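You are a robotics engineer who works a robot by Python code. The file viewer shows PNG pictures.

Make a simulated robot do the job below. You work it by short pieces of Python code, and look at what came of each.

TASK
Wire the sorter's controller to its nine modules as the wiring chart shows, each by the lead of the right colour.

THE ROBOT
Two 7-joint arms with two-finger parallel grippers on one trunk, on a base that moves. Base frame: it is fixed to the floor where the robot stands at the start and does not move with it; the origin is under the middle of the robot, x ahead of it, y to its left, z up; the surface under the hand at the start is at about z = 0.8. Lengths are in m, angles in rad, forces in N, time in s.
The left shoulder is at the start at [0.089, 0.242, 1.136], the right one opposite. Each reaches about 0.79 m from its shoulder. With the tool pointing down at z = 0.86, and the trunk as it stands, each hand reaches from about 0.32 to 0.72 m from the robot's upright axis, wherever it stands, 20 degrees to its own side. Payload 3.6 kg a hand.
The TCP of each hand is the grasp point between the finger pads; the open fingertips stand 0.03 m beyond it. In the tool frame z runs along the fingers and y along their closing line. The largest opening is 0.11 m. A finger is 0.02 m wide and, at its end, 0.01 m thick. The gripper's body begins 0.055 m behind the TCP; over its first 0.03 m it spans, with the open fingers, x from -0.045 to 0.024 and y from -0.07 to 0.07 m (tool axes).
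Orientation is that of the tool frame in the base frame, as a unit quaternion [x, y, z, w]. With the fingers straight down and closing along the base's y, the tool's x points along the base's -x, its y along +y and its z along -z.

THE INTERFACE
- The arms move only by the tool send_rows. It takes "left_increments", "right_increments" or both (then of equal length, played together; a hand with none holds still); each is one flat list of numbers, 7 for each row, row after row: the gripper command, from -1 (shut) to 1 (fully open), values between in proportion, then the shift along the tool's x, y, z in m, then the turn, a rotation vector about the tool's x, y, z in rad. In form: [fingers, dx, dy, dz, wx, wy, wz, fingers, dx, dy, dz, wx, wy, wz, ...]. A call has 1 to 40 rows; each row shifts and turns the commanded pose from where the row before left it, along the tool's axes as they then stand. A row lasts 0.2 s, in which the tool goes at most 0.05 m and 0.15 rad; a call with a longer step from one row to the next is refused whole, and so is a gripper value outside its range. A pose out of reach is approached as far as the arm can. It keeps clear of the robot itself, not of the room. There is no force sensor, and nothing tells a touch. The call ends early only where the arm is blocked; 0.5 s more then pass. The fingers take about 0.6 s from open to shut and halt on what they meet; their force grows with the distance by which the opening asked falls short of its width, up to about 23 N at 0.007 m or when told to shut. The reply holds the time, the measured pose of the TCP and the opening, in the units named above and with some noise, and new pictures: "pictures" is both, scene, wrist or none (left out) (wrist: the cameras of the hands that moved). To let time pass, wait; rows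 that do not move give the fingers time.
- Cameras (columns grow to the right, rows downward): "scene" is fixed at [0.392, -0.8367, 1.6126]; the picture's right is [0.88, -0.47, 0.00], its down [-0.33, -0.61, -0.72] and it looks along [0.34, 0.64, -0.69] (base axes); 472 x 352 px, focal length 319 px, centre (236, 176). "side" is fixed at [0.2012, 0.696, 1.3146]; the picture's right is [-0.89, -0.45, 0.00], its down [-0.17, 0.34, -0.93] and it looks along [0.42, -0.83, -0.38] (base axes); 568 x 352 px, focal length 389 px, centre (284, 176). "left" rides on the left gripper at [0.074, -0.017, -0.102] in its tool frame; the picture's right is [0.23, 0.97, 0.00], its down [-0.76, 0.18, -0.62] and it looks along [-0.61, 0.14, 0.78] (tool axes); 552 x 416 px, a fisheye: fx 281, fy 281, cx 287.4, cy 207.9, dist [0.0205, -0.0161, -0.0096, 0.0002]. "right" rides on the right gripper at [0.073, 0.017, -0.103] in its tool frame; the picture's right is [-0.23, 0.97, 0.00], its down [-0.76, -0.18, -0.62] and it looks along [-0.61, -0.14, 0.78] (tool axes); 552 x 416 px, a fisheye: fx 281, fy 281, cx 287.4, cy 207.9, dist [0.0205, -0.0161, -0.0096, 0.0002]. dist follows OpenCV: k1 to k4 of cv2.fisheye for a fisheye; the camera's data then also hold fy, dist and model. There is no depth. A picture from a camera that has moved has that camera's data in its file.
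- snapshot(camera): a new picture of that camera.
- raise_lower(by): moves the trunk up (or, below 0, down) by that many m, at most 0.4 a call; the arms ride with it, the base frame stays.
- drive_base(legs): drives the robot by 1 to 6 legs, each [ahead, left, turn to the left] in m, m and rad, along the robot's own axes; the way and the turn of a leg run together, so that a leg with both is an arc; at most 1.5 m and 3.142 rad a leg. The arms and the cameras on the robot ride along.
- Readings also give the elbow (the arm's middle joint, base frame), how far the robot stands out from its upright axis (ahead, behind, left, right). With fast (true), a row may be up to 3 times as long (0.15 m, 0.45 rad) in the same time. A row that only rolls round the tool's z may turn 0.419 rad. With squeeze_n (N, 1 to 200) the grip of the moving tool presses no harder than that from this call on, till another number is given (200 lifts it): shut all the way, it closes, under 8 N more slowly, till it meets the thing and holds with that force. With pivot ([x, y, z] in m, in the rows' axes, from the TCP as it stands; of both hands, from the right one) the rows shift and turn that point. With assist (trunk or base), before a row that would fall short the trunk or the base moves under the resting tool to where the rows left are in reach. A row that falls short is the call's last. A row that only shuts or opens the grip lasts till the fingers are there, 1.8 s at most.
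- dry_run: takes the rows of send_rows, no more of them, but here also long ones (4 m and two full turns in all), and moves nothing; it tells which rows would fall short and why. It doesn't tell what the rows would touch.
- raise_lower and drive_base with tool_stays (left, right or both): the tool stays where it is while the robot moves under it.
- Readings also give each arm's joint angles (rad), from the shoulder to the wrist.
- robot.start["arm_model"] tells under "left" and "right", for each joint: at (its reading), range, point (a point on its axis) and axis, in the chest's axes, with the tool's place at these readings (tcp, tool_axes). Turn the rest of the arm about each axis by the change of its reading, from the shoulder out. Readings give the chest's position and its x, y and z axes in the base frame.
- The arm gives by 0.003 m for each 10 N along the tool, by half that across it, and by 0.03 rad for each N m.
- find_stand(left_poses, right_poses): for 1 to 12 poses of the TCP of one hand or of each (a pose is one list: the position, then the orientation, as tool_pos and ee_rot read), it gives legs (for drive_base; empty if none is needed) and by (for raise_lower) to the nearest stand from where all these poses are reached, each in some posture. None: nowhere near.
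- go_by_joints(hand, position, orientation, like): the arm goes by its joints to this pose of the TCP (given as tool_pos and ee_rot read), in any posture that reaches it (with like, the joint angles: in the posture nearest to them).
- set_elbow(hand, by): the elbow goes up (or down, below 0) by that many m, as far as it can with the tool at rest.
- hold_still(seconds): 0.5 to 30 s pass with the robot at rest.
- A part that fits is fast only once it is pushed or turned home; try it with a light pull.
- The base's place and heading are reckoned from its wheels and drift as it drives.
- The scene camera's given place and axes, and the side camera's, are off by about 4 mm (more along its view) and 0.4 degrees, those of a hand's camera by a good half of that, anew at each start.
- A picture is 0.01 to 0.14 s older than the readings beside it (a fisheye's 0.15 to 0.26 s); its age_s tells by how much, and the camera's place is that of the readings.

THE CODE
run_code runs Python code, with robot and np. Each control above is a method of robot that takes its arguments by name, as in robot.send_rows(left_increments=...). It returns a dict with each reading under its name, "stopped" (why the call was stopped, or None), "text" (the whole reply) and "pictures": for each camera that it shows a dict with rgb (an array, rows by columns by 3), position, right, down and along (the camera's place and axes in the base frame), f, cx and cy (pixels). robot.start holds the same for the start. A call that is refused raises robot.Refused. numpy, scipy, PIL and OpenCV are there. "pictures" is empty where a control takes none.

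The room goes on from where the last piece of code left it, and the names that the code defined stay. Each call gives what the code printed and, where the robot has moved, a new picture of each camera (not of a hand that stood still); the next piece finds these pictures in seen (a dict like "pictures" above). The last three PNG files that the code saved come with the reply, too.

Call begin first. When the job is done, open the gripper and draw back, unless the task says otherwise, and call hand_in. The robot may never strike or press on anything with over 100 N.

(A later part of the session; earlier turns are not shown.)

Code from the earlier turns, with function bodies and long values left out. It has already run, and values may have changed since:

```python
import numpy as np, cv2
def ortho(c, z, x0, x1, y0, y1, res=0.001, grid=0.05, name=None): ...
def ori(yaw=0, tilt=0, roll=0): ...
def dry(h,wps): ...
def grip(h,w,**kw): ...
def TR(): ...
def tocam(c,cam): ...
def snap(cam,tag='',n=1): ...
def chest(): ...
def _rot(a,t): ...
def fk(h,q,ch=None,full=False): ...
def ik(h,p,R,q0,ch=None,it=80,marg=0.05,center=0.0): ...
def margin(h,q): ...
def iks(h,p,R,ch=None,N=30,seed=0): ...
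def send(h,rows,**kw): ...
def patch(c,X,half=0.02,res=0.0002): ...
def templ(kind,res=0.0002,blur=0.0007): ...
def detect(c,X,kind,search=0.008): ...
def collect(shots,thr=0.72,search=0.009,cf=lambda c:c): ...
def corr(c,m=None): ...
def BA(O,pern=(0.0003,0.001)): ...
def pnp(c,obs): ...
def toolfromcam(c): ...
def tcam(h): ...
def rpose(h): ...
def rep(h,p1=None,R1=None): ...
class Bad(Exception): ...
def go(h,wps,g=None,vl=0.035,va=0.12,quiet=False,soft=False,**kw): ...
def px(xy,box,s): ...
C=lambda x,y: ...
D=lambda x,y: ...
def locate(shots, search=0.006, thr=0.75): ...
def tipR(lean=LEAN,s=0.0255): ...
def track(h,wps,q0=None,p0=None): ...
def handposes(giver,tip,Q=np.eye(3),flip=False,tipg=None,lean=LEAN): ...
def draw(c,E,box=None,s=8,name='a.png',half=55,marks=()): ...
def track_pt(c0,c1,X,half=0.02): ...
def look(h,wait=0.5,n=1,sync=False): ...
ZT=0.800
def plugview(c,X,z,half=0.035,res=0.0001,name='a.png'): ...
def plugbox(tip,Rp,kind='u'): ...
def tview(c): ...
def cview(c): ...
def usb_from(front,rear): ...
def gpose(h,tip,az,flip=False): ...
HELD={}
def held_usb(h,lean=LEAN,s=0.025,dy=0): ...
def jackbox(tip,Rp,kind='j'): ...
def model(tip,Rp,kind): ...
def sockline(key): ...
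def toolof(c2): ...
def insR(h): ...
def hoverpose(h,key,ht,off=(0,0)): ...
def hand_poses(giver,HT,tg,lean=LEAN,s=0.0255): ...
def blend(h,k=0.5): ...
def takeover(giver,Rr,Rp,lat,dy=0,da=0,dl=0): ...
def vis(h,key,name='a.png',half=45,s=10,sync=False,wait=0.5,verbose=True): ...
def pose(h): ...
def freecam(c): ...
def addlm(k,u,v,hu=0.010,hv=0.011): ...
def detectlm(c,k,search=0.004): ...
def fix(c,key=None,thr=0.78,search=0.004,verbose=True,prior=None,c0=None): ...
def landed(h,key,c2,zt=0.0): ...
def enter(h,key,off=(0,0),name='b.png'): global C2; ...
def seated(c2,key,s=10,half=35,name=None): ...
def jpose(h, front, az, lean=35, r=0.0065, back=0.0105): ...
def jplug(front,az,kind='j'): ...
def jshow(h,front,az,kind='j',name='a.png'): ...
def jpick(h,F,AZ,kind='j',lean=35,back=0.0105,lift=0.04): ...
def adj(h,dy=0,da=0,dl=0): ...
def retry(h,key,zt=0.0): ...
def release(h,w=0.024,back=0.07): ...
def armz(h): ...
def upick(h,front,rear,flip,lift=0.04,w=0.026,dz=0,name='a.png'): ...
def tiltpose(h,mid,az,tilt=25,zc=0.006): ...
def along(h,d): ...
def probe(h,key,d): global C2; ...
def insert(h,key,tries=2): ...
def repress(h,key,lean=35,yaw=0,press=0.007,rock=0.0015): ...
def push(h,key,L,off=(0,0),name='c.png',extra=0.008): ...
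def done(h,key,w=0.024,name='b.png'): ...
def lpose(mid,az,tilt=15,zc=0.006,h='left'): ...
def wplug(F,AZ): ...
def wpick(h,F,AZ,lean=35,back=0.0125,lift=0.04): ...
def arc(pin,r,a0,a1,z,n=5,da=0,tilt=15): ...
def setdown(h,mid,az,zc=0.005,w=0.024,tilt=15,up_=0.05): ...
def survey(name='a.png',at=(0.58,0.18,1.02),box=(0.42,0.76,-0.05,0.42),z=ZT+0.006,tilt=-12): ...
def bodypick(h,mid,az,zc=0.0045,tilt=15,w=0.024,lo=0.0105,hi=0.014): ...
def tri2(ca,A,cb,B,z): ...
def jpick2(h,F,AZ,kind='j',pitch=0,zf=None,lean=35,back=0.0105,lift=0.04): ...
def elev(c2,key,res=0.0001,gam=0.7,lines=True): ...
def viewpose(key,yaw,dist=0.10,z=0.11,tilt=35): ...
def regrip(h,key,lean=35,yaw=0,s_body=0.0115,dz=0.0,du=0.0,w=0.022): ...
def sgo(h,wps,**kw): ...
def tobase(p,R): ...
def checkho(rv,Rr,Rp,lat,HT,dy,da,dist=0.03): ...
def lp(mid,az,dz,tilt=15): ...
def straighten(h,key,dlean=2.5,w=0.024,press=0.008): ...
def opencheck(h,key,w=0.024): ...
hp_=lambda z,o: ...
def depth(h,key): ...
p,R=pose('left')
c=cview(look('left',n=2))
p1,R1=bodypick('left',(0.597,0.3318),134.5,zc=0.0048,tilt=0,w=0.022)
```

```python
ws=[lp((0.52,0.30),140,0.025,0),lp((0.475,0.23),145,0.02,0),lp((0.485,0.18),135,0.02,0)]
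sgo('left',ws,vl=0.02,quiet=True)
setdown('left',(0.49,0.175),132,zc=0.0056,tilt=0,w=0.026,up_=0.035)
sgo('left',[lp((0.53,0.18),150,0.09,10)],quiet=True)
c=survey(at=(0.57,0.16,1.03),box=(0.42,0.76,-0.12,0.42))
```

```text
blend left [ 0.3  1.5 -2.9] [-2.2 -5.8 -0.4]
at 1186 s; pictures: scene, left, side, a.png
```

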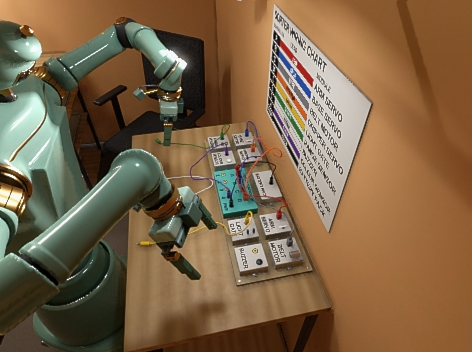

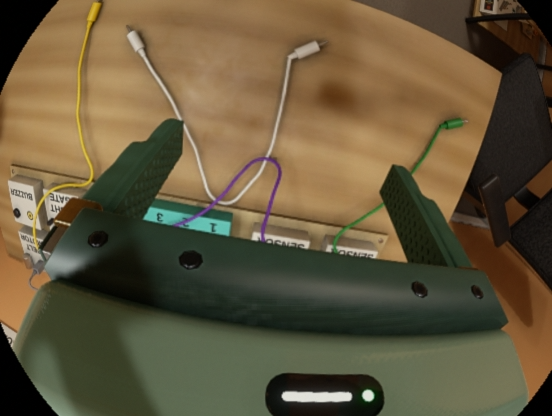

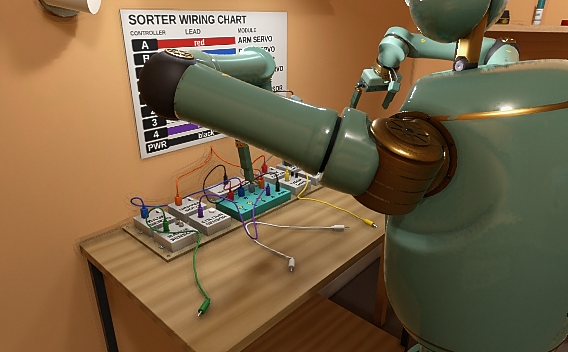

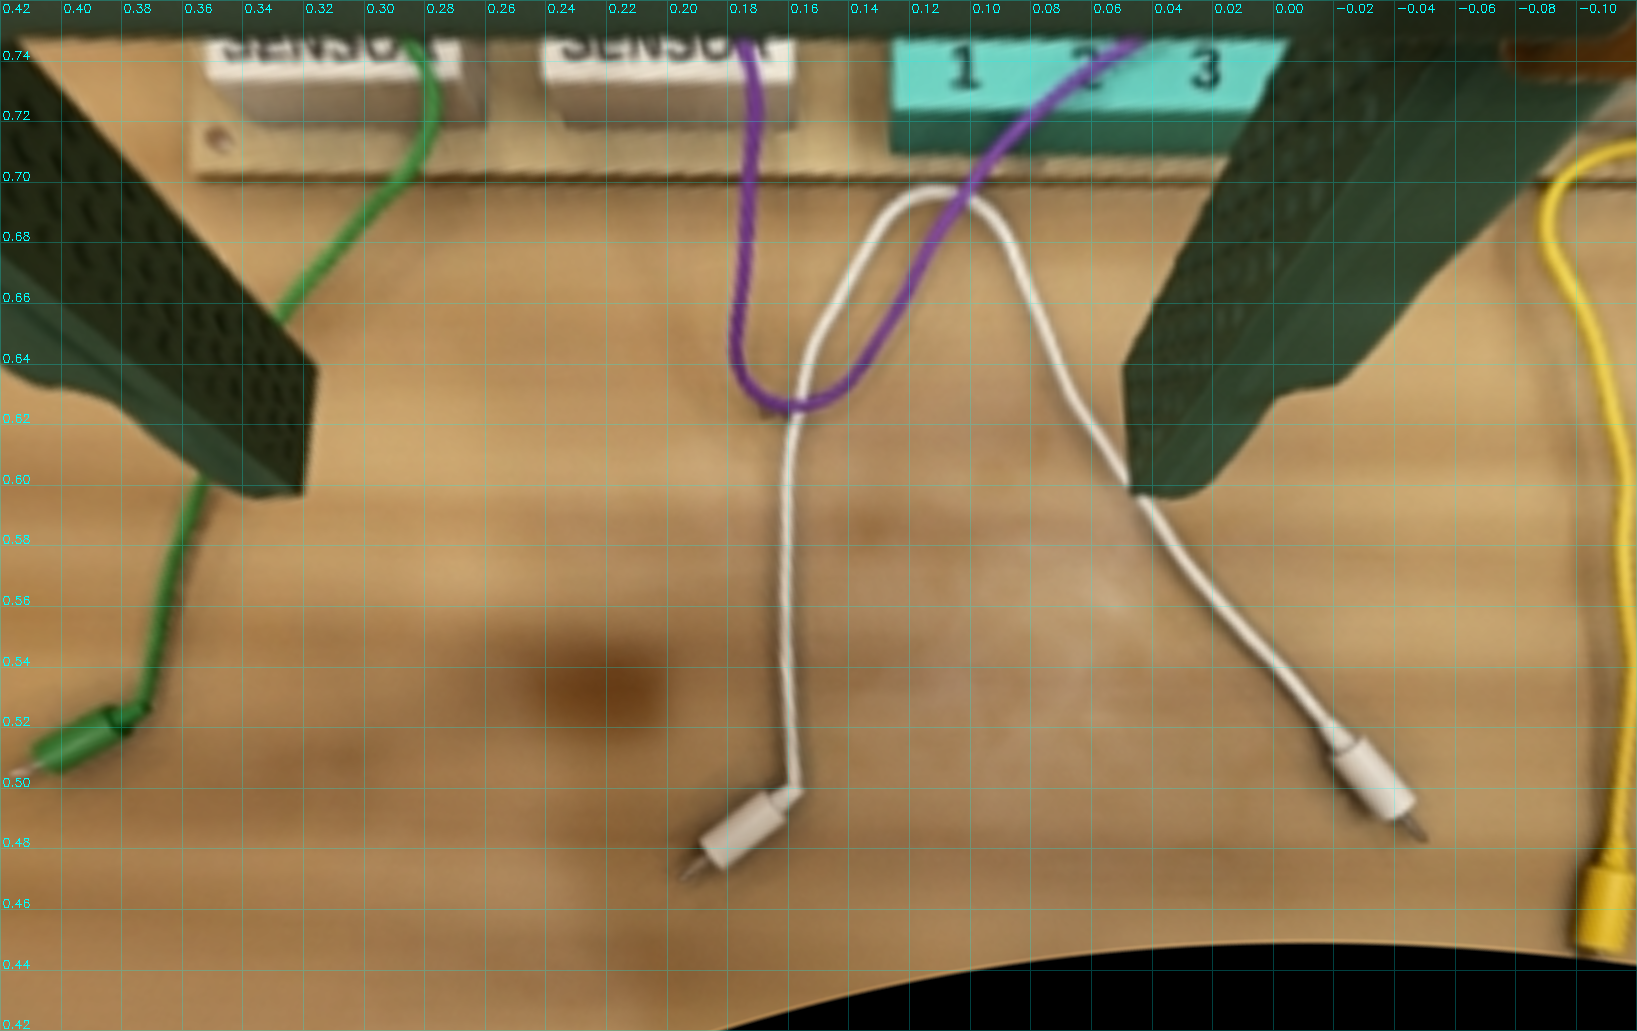

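```python
sgo('left',[(np.array([0.56,0.42,1.05]),ori(-25,-5))],quiet=True)
F=(0.478,0.186); AZ=126
p,R=jpose('right',F,AZ,r=0.00625)
w=[(np.array([0.60,-0.15,1.03]),ori(-35,15)),(np.array([0.53,0.05,0.96]),ori(-50,-25)),(p+[0,0,0.06],ori(-54,-48)),(p+[0,0,0.03],R)]
print(dry('right',w+[(p,R)])[:300])
grip('right',0.034); sgo('right',w); blend('right',0.8); go('right',[w[-1]],quiet=True)
c=jshow('right',F,AZ,'j')
```

```text
every row is in reach
right p=[0.4966 0.1585 0.8558] w=0.0340 q=[ 1.26  0.21 -1.49  1.56 -1.53  1.16 -1.46] err mm=[-0.4 -0.7 -0.8] deg=[ 0.   0.1 -0.2]
  blend right [-0.   0.6 -0.5] [-0.9  1.6 -0.6]
at 1194 s; pictures: scene, right, left, side, a.png
```

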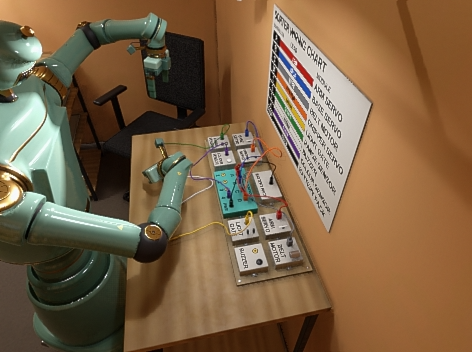

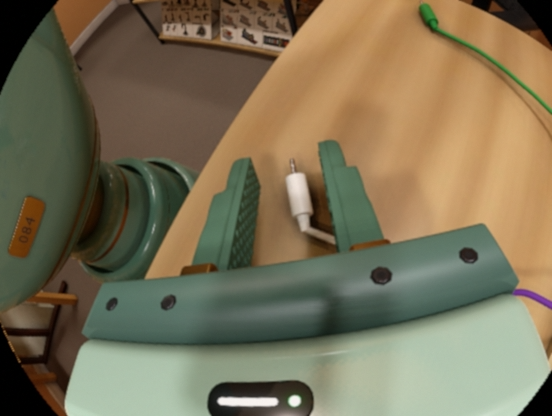

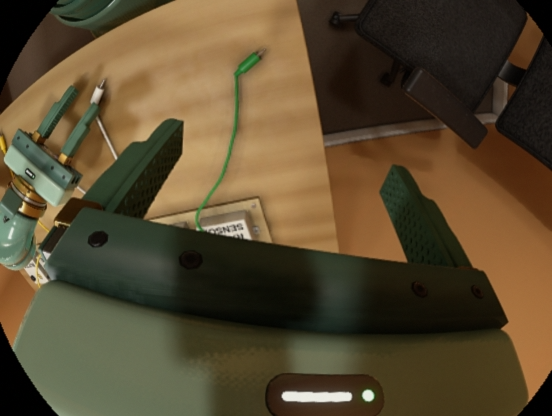

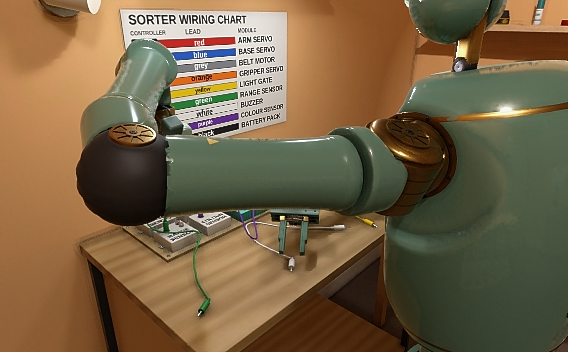

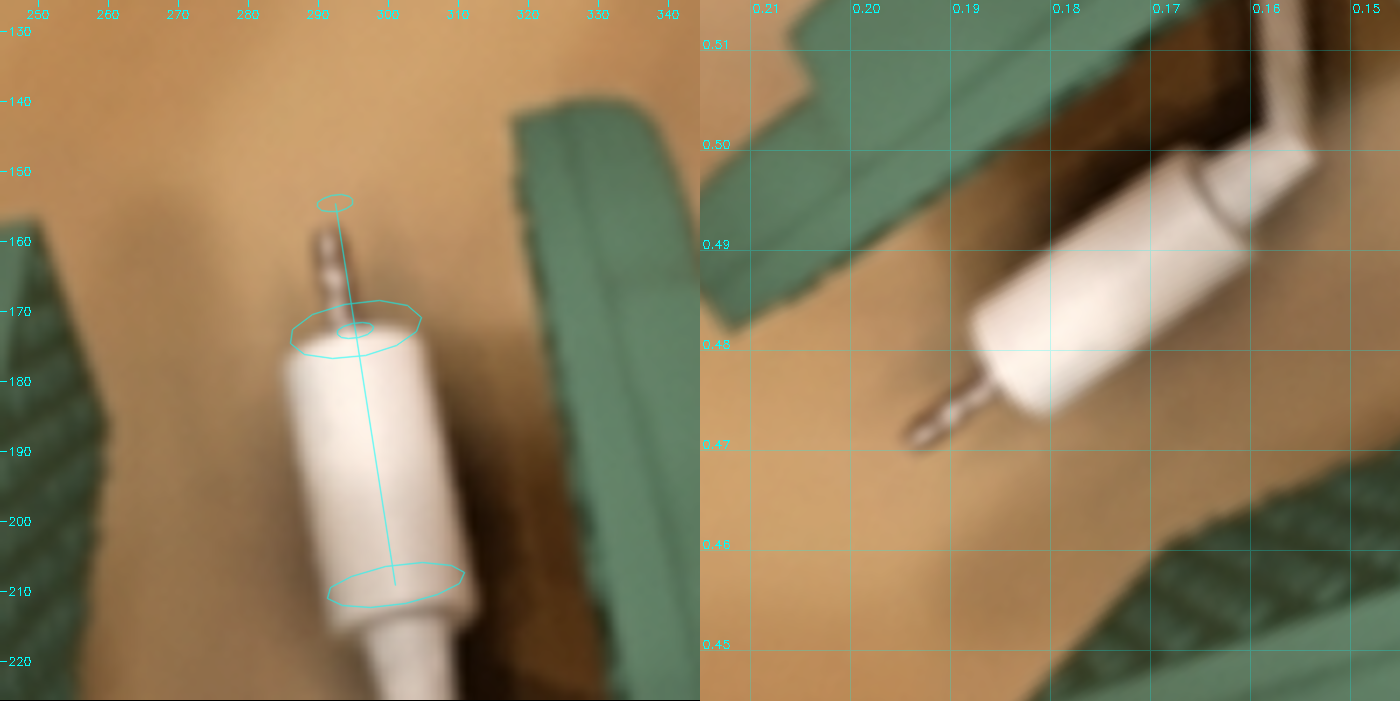

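```python
armz('right')
grip('right',0.025)
c=jpick2('right',(0.479,0.1835),128.5,'j',back=0.0115,lift=0.03)
armz('right')
```

```text
right elbow [ 0.495 -0.24   0.988] wrist [0.588 0.033 0.965]
at pick [1.8 0.5 1.3] [ 0.9 -0.4  1.5]
width 0.0114
[0.0105 0.0004 0.0505] 0.0114
right elbow [ 0.498 -0.241  0.993] wrist [0.601 0.028 0.965]
at 1199 s; pictures: scene, right, side, a.png
```

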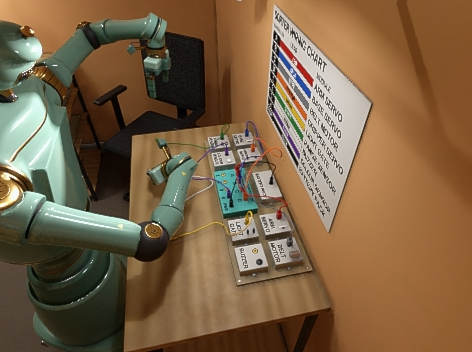

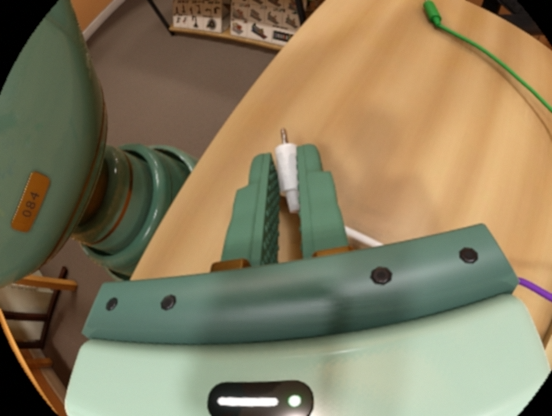

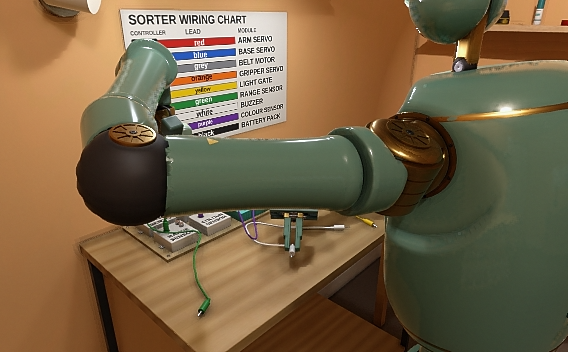

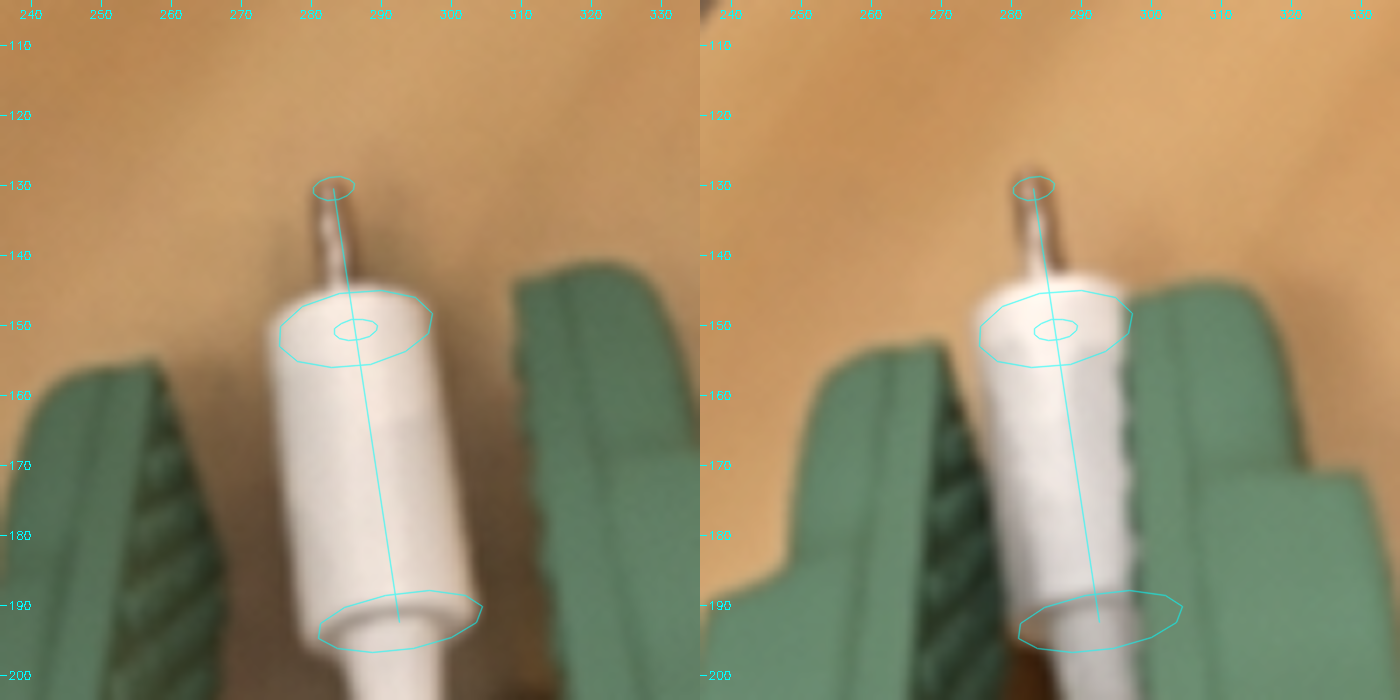

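```python
adj('right',dy=-0.0002,da=0.001); along('right',-0.001); HELD['right']['lean']=37
p,R=pose('right')
w=[(p+[-0.01,-0.11,0.005],R),(np.array([0.52,0.0,0.98]),ori(-45,-25)),(np.array([0.60,-0.09,1.06]),ori(-20,15)),hoverpose('right','buzzer',0.13,(-0.04,0.02))]
print(dry('right',w+[hoverpose('right','buzzer',0.025),hoverpose('right','buzzer',-0.022)])[:300])
sgo('right',w,vl=0.022)
```

```text
every row is in reach
right p=[ 0.7056 -0.2014  1.0163] w=0.0114 q=[ 2.15  0.91 -1.93  2.02 -2.38  1.35 -2.29] err mm=[0.2 0.1 0.8] deg=[ 0.   0.1 -0.2]
at 1205 s; pictures: scene, right, side
```

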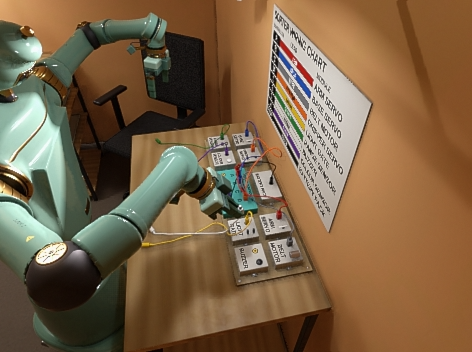

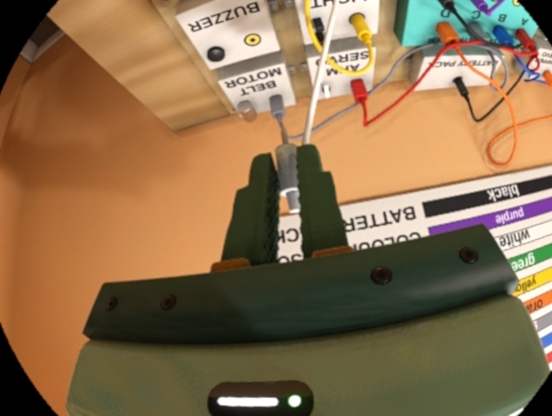

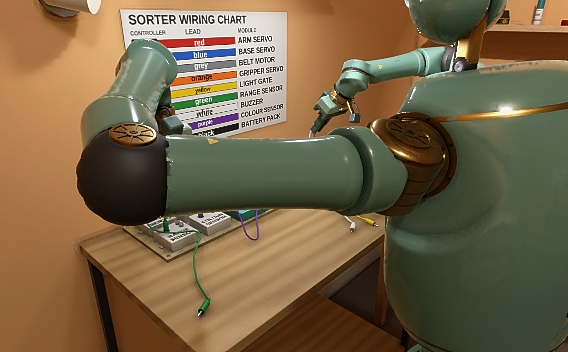

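```python
sgo('right',[hoverpose('right','buzzer',0.07,(-0.005,0)),hoverpose('right','buzzer',0.025)],vl=0.02)
d,c2=vis('right','buzzer',half=60,s=8,sync=True)
```

```text
right p=[ 0.7449 -0.221   0.911 ] w=0.0114 q=[ 1.88  0.86 -1.96  1.82 -2.51  1.11 -2.2 ] err mm=[-0.4  0.5  0.5] deg=[ 0.   0.1 -0.2]
  pnp n=7 rms 0.06 rot [-1. -4.  1.] | tip [ 1.3  0.6 25.4] cmd [ 0.  0. 25.] read [ 0.6 -0.4 24.7] w 0.0114
at 1212 s; pictures: scene, right, side, a.png
```

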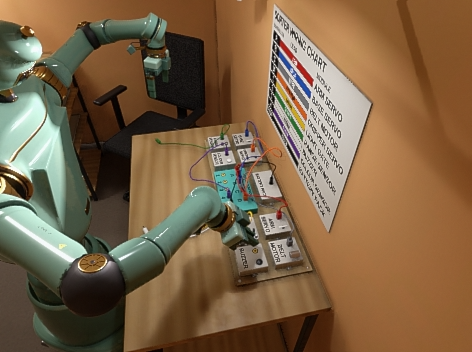

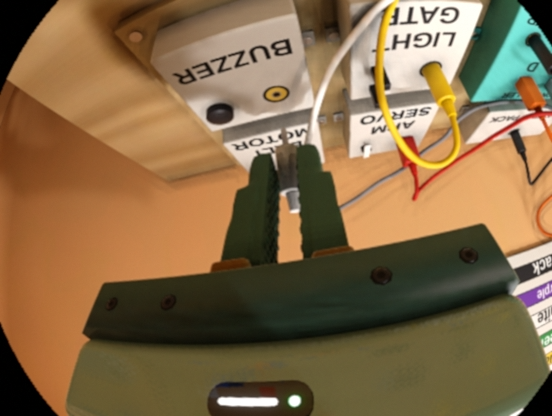

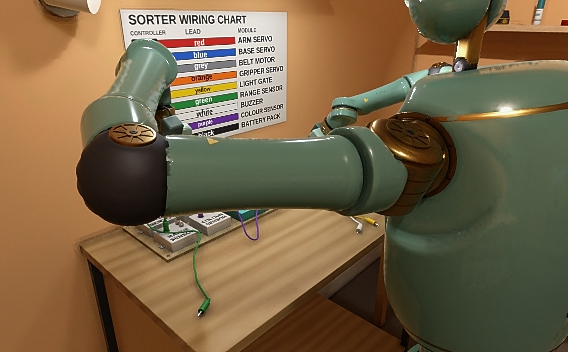

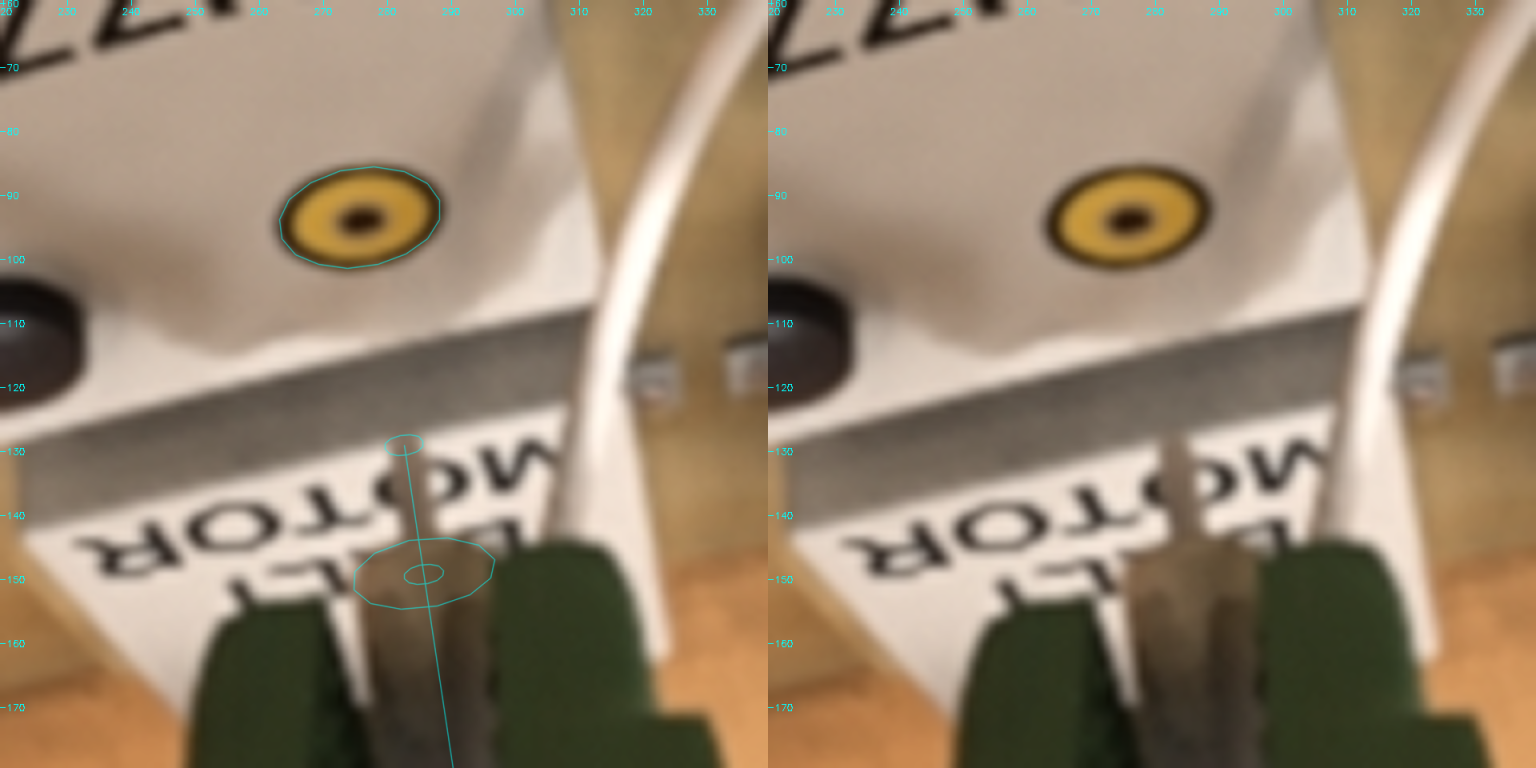

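```python
ok=insert('right','buzzer'); print(ok)
if depth('right','buzzer')<-0.011: opencheck('right','buzzer',w=0.022)
```

```text
pnp n=6 rms 0.04 rot [ 2.  3. -1.] | tip [-0.7  0.1  3.7] cmd [0. 0. 4.] read [-1.6  0.1  4.4] w 0.0114
  pnp n=5 rms 0.07 rot [ 2.  3. -1.] | tip [0.2 0.  2.9] cmd [0. 0. 3.] read [-0.1 -0.5  1.3] w 0.0114
  pnp n=4 rms 0.04 rot [-4. -4.  2.] | tip [ 0.2 -0.2 -3.5] cmd [ 0.   0.  -4.5] read [-1.8 -0.7 -4.9] w 0.0114
  pnp n=3 rms 0.05 rot [-1. -3.  2.] | tip [ 0.2 -0.1 -7.4] cmd [ 0.  0. -9.] read [-0.7 -0.4 -7.5] w 0.0114
  pnp n=3 rms 0.05 rot [-0. -2.  1.] | tip [ 0.2 -0.1 -9.4] cmd [  0.2  -0.1 -14.5] read [-0.9 -0.3 -9.8] w 0.0114
  pnp n=3 rms 0.04 rot [-0. -2.  1.] | tip [  0.3  -0.1 -13.3] cmd [  0.1  -0.1 -18.5] read [  0.1  -1.  -13.6] w 0.0114
  pnp n=3 rms 0.04 rot [-1. -2.  1.] | tip [  0.3   0.  -13.7] cmd [  0.2  -0.1 -21.5] read [ -1.4  -0.6 -14.4] w 0.0114
  pnp n=4 rms 0.04 rot [ 2. -2.  3.] | tip [  0.3  -0.1 -13. ] cmd [  0.2   0.  -12.1] read [ -0.8   0.6 -12.3] w 0.0114
  pnp n=3 rms 0.02 rot [-0. -1.  2.] | tip [  0.3  -0.  -13.7] cmd [  0.2   0.  -21.7] read [  0.3  -1.6 -13.6] w 0.0114
pushed to -13.7, light pull -13.0, pressed again -13.7, corrected depth -13.4
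True
  pnp n=4 rms 0.03 rot [-4. -1.  4.] | tip [ -0.4  -1.1 -13.5] cmd [  0.2   0.  -14.2] read [ -2.5  -1.5 -13.9] w 0.0216
at 1229 s; pictures: scene, right, side, c.png, b.png
```

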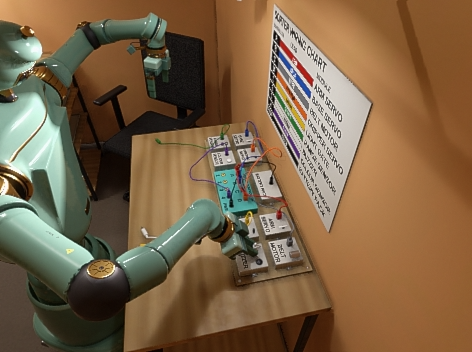

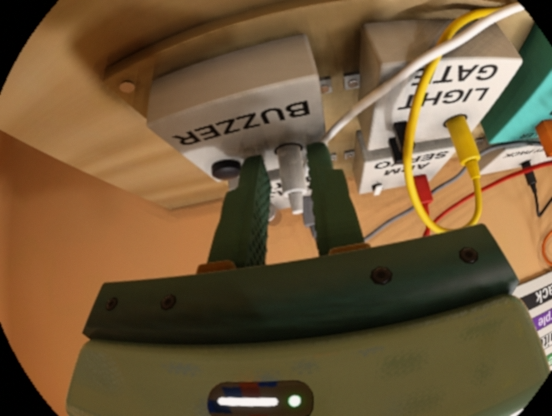

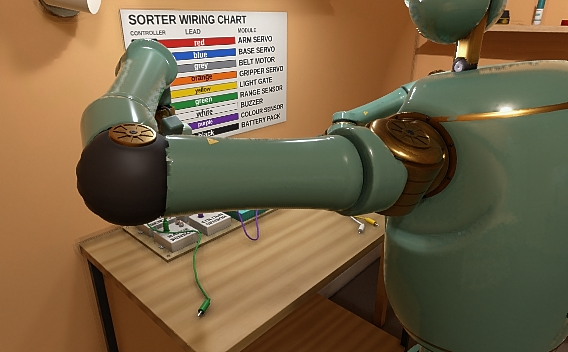

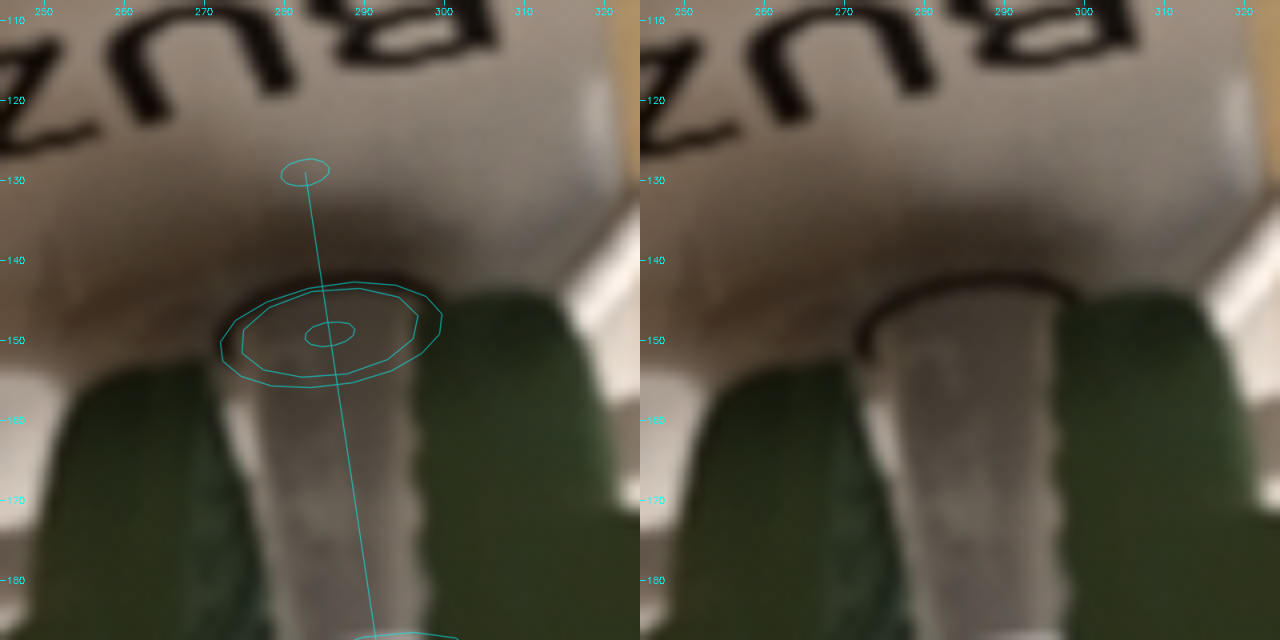

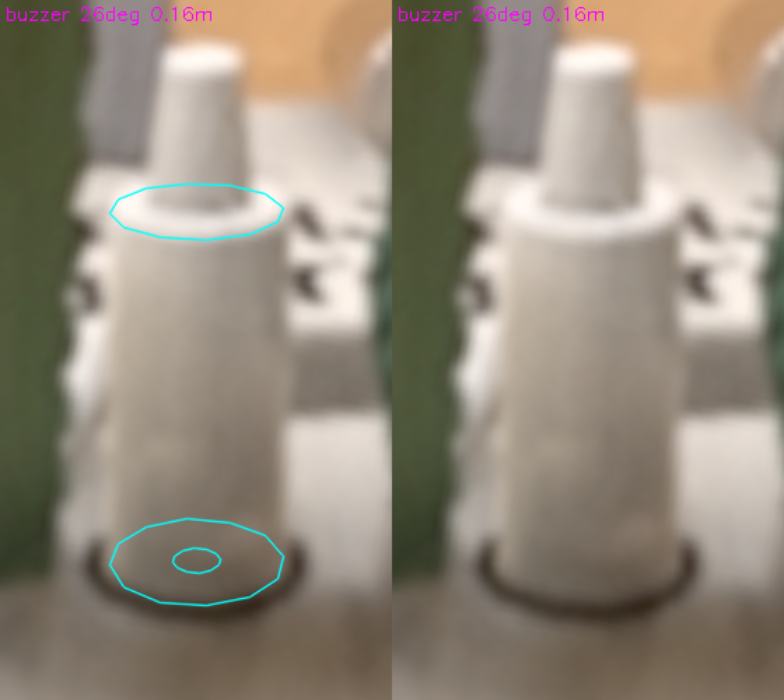

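```python
c2=done('right','buzzer',w=0.022)
p,R=pose('right'); grip('right',0.11)
sgo('right',[(p+[-0.03,0.02,0.05],R),(np.array([0.63,-0.12,1.0]),ori(-20,0))],quiet=True)
c=cview(look('right',n=3)); ortho(c,ZT+0.006,0.42,0.82,-0.28,0.06,0.0003,grid=0.02,name='a.png')
```

```text
pnp n=4 rms 0.01 rot [ 0. -0.  2.] |
at 1235 s; pictures: scene, right, side, b.png, a.png
```

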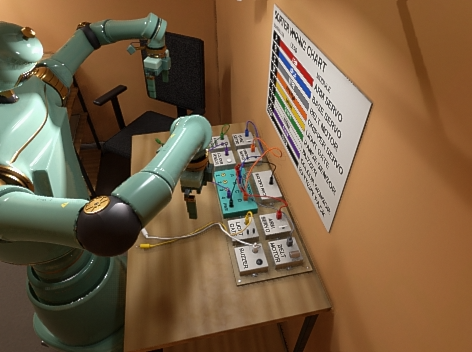

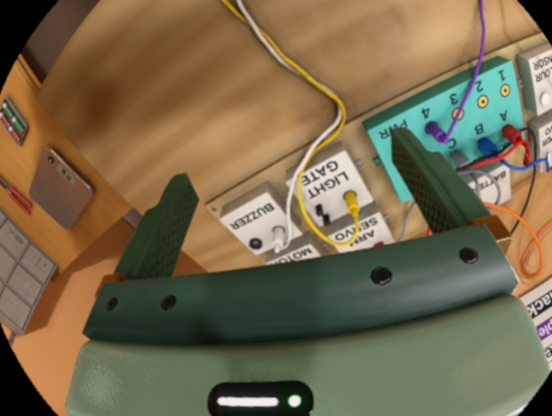

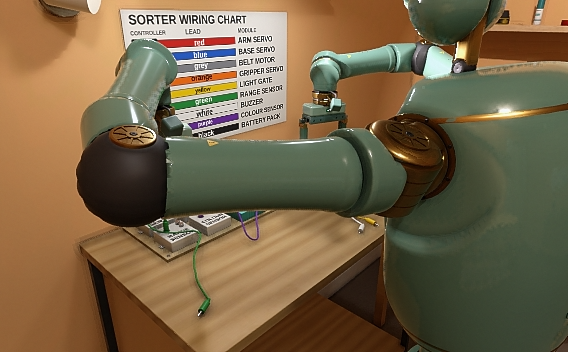

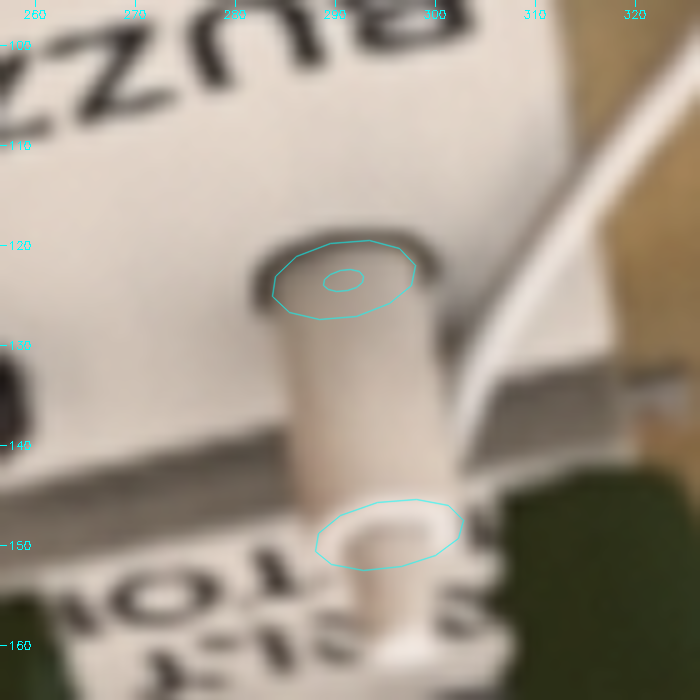

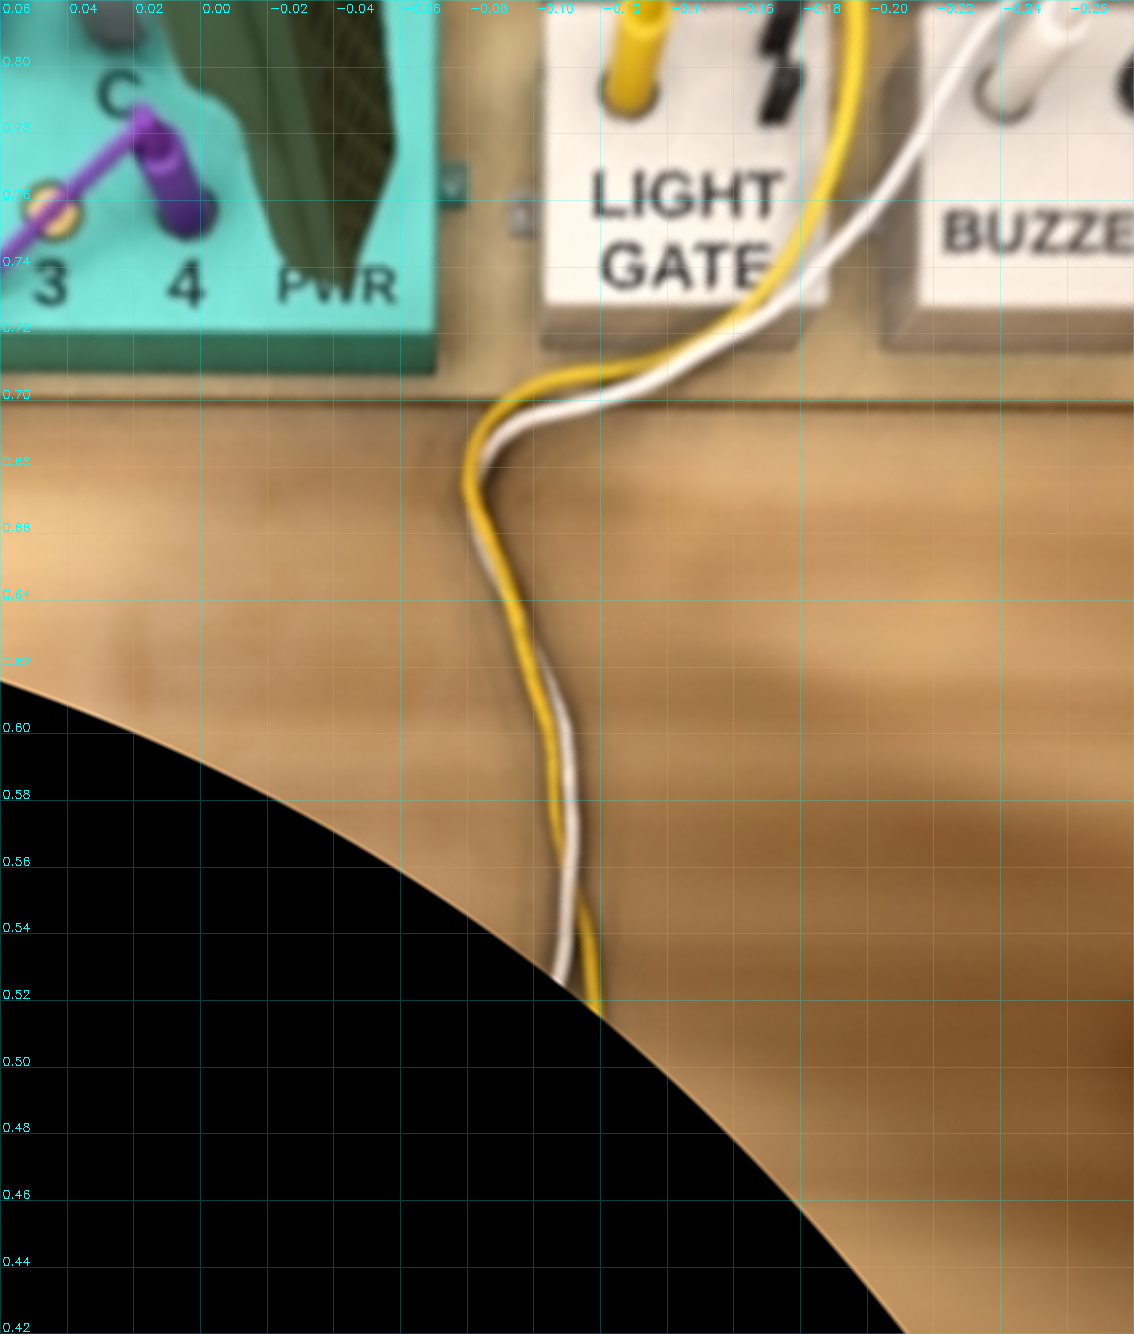

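```python
sgo('right',[(np.array([0.62,-0.24,1.06]),ori(-20,20)),(np.array([0.61,-0.36,1.09]),ori(-30,25))],quiet=True)
sgo('left',[(np.array([0.56,0.15,1.03]),ori(0,-15)),(np.array([0.52,-0.05,0.95]),ori(15,-25))]); blend('left',0.8)
c=cview(look('left',n=3)); ortho(c,ZT+0.0063,0.42,0.58,-0.17,-0.01,0.00016,grid=0.01,name='a.png')
```

```text
left p=[ 0.5179 -0.0504  0.9484] w=0.1099 q=[ 1.88 -0.02 -1.78  1.46  2.64 -1.61  2.09] err mm=[-2.1 -0.4 -1.6] deg=[ 0.4 -0.1 -0.2]
  blend left [-1.6 -1.  -1.1] [ 2.9 -0.1 -4.8]
at 1242 s; pictures: scene, right, left, side, a.png
```

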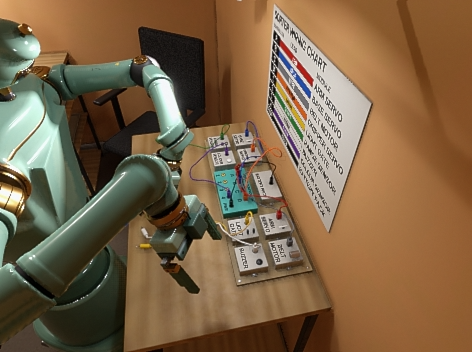

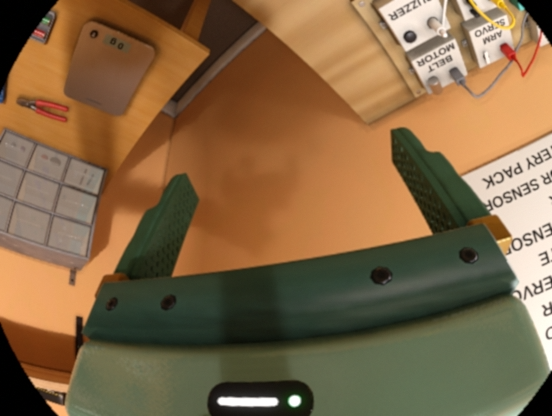

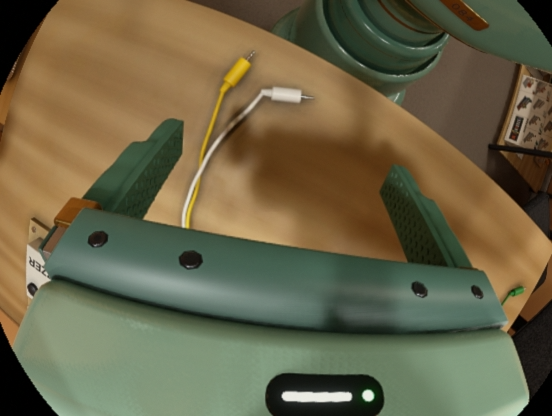

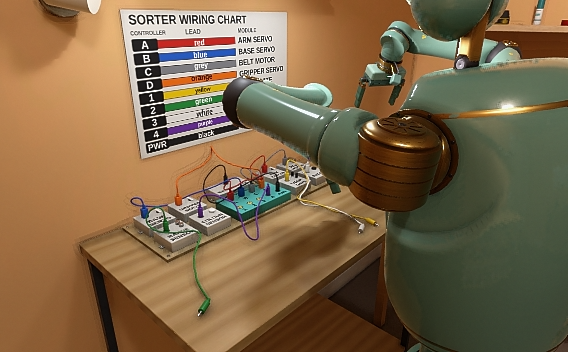

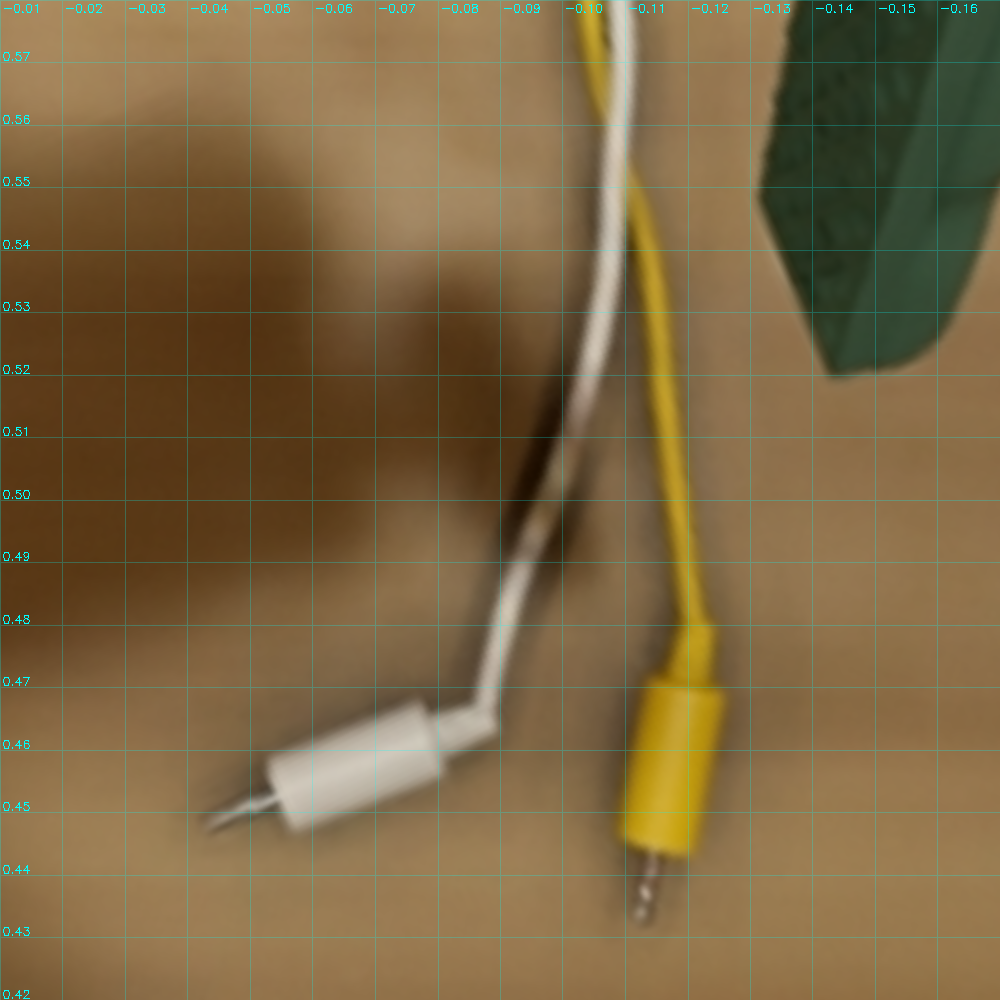

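```python
p,R=jpose('left',(0.4445,-0.115),171,r=0.00625); print('L yellow',dry('left',[(p+[0,0,0.05],R),(p,R)])[:200])
sgo('left',[(np.array([0.55,0.15,1.02]),ori(0,-15)),(np.array([0.56,0.36,1.04]),ori(-25,-10))],quiet=True)
F=(0.4527,-0.0548); AZ=111
p,R=jpose('right',F,AZ,r=0.00625)
w=[(np.array([0.55,-0.2,1.0]),ori(-50,-10)),(p+[0,0,0.07],ori(-69,-48)),(p+[0,0,0.03],R)]
print(dry('right',w+[(p,R)])[:300])
grip('right',0.034); sgo('right',w); blend('right',0.8); go('right',[w[-1]],quiet=True)
c=jshow('right',F,AZ,'j'); armz('right')
```

```text
L yellow left hand would fall short: row 1, 2 (row 1: joint 2, 5 at its end (1 is at the shoulder); short by 0.022 m and 0.14 rad; the last pose is in reach with the trunk moved by -0.15 m; with assist the rob
every row is in reach
right p=[ 0.4616 -0.0841  0.8557] w=0.0345 q=[ 1.38  1.08 -1.73  2.13 -1.24  0.9  -1.62] err mm=[-2.5  1.6 -0.9] deg=[-0.   0.2  0.3]
  blend right [-2.3  1.9  0.7] [-2.2  2.9  2.5]
right elbow [ 0.379 -0.462  1.066] wrist [ 0.52  -0.23   0.965]
at 1251 s; pictures: scene, right, left, side, a.png
```

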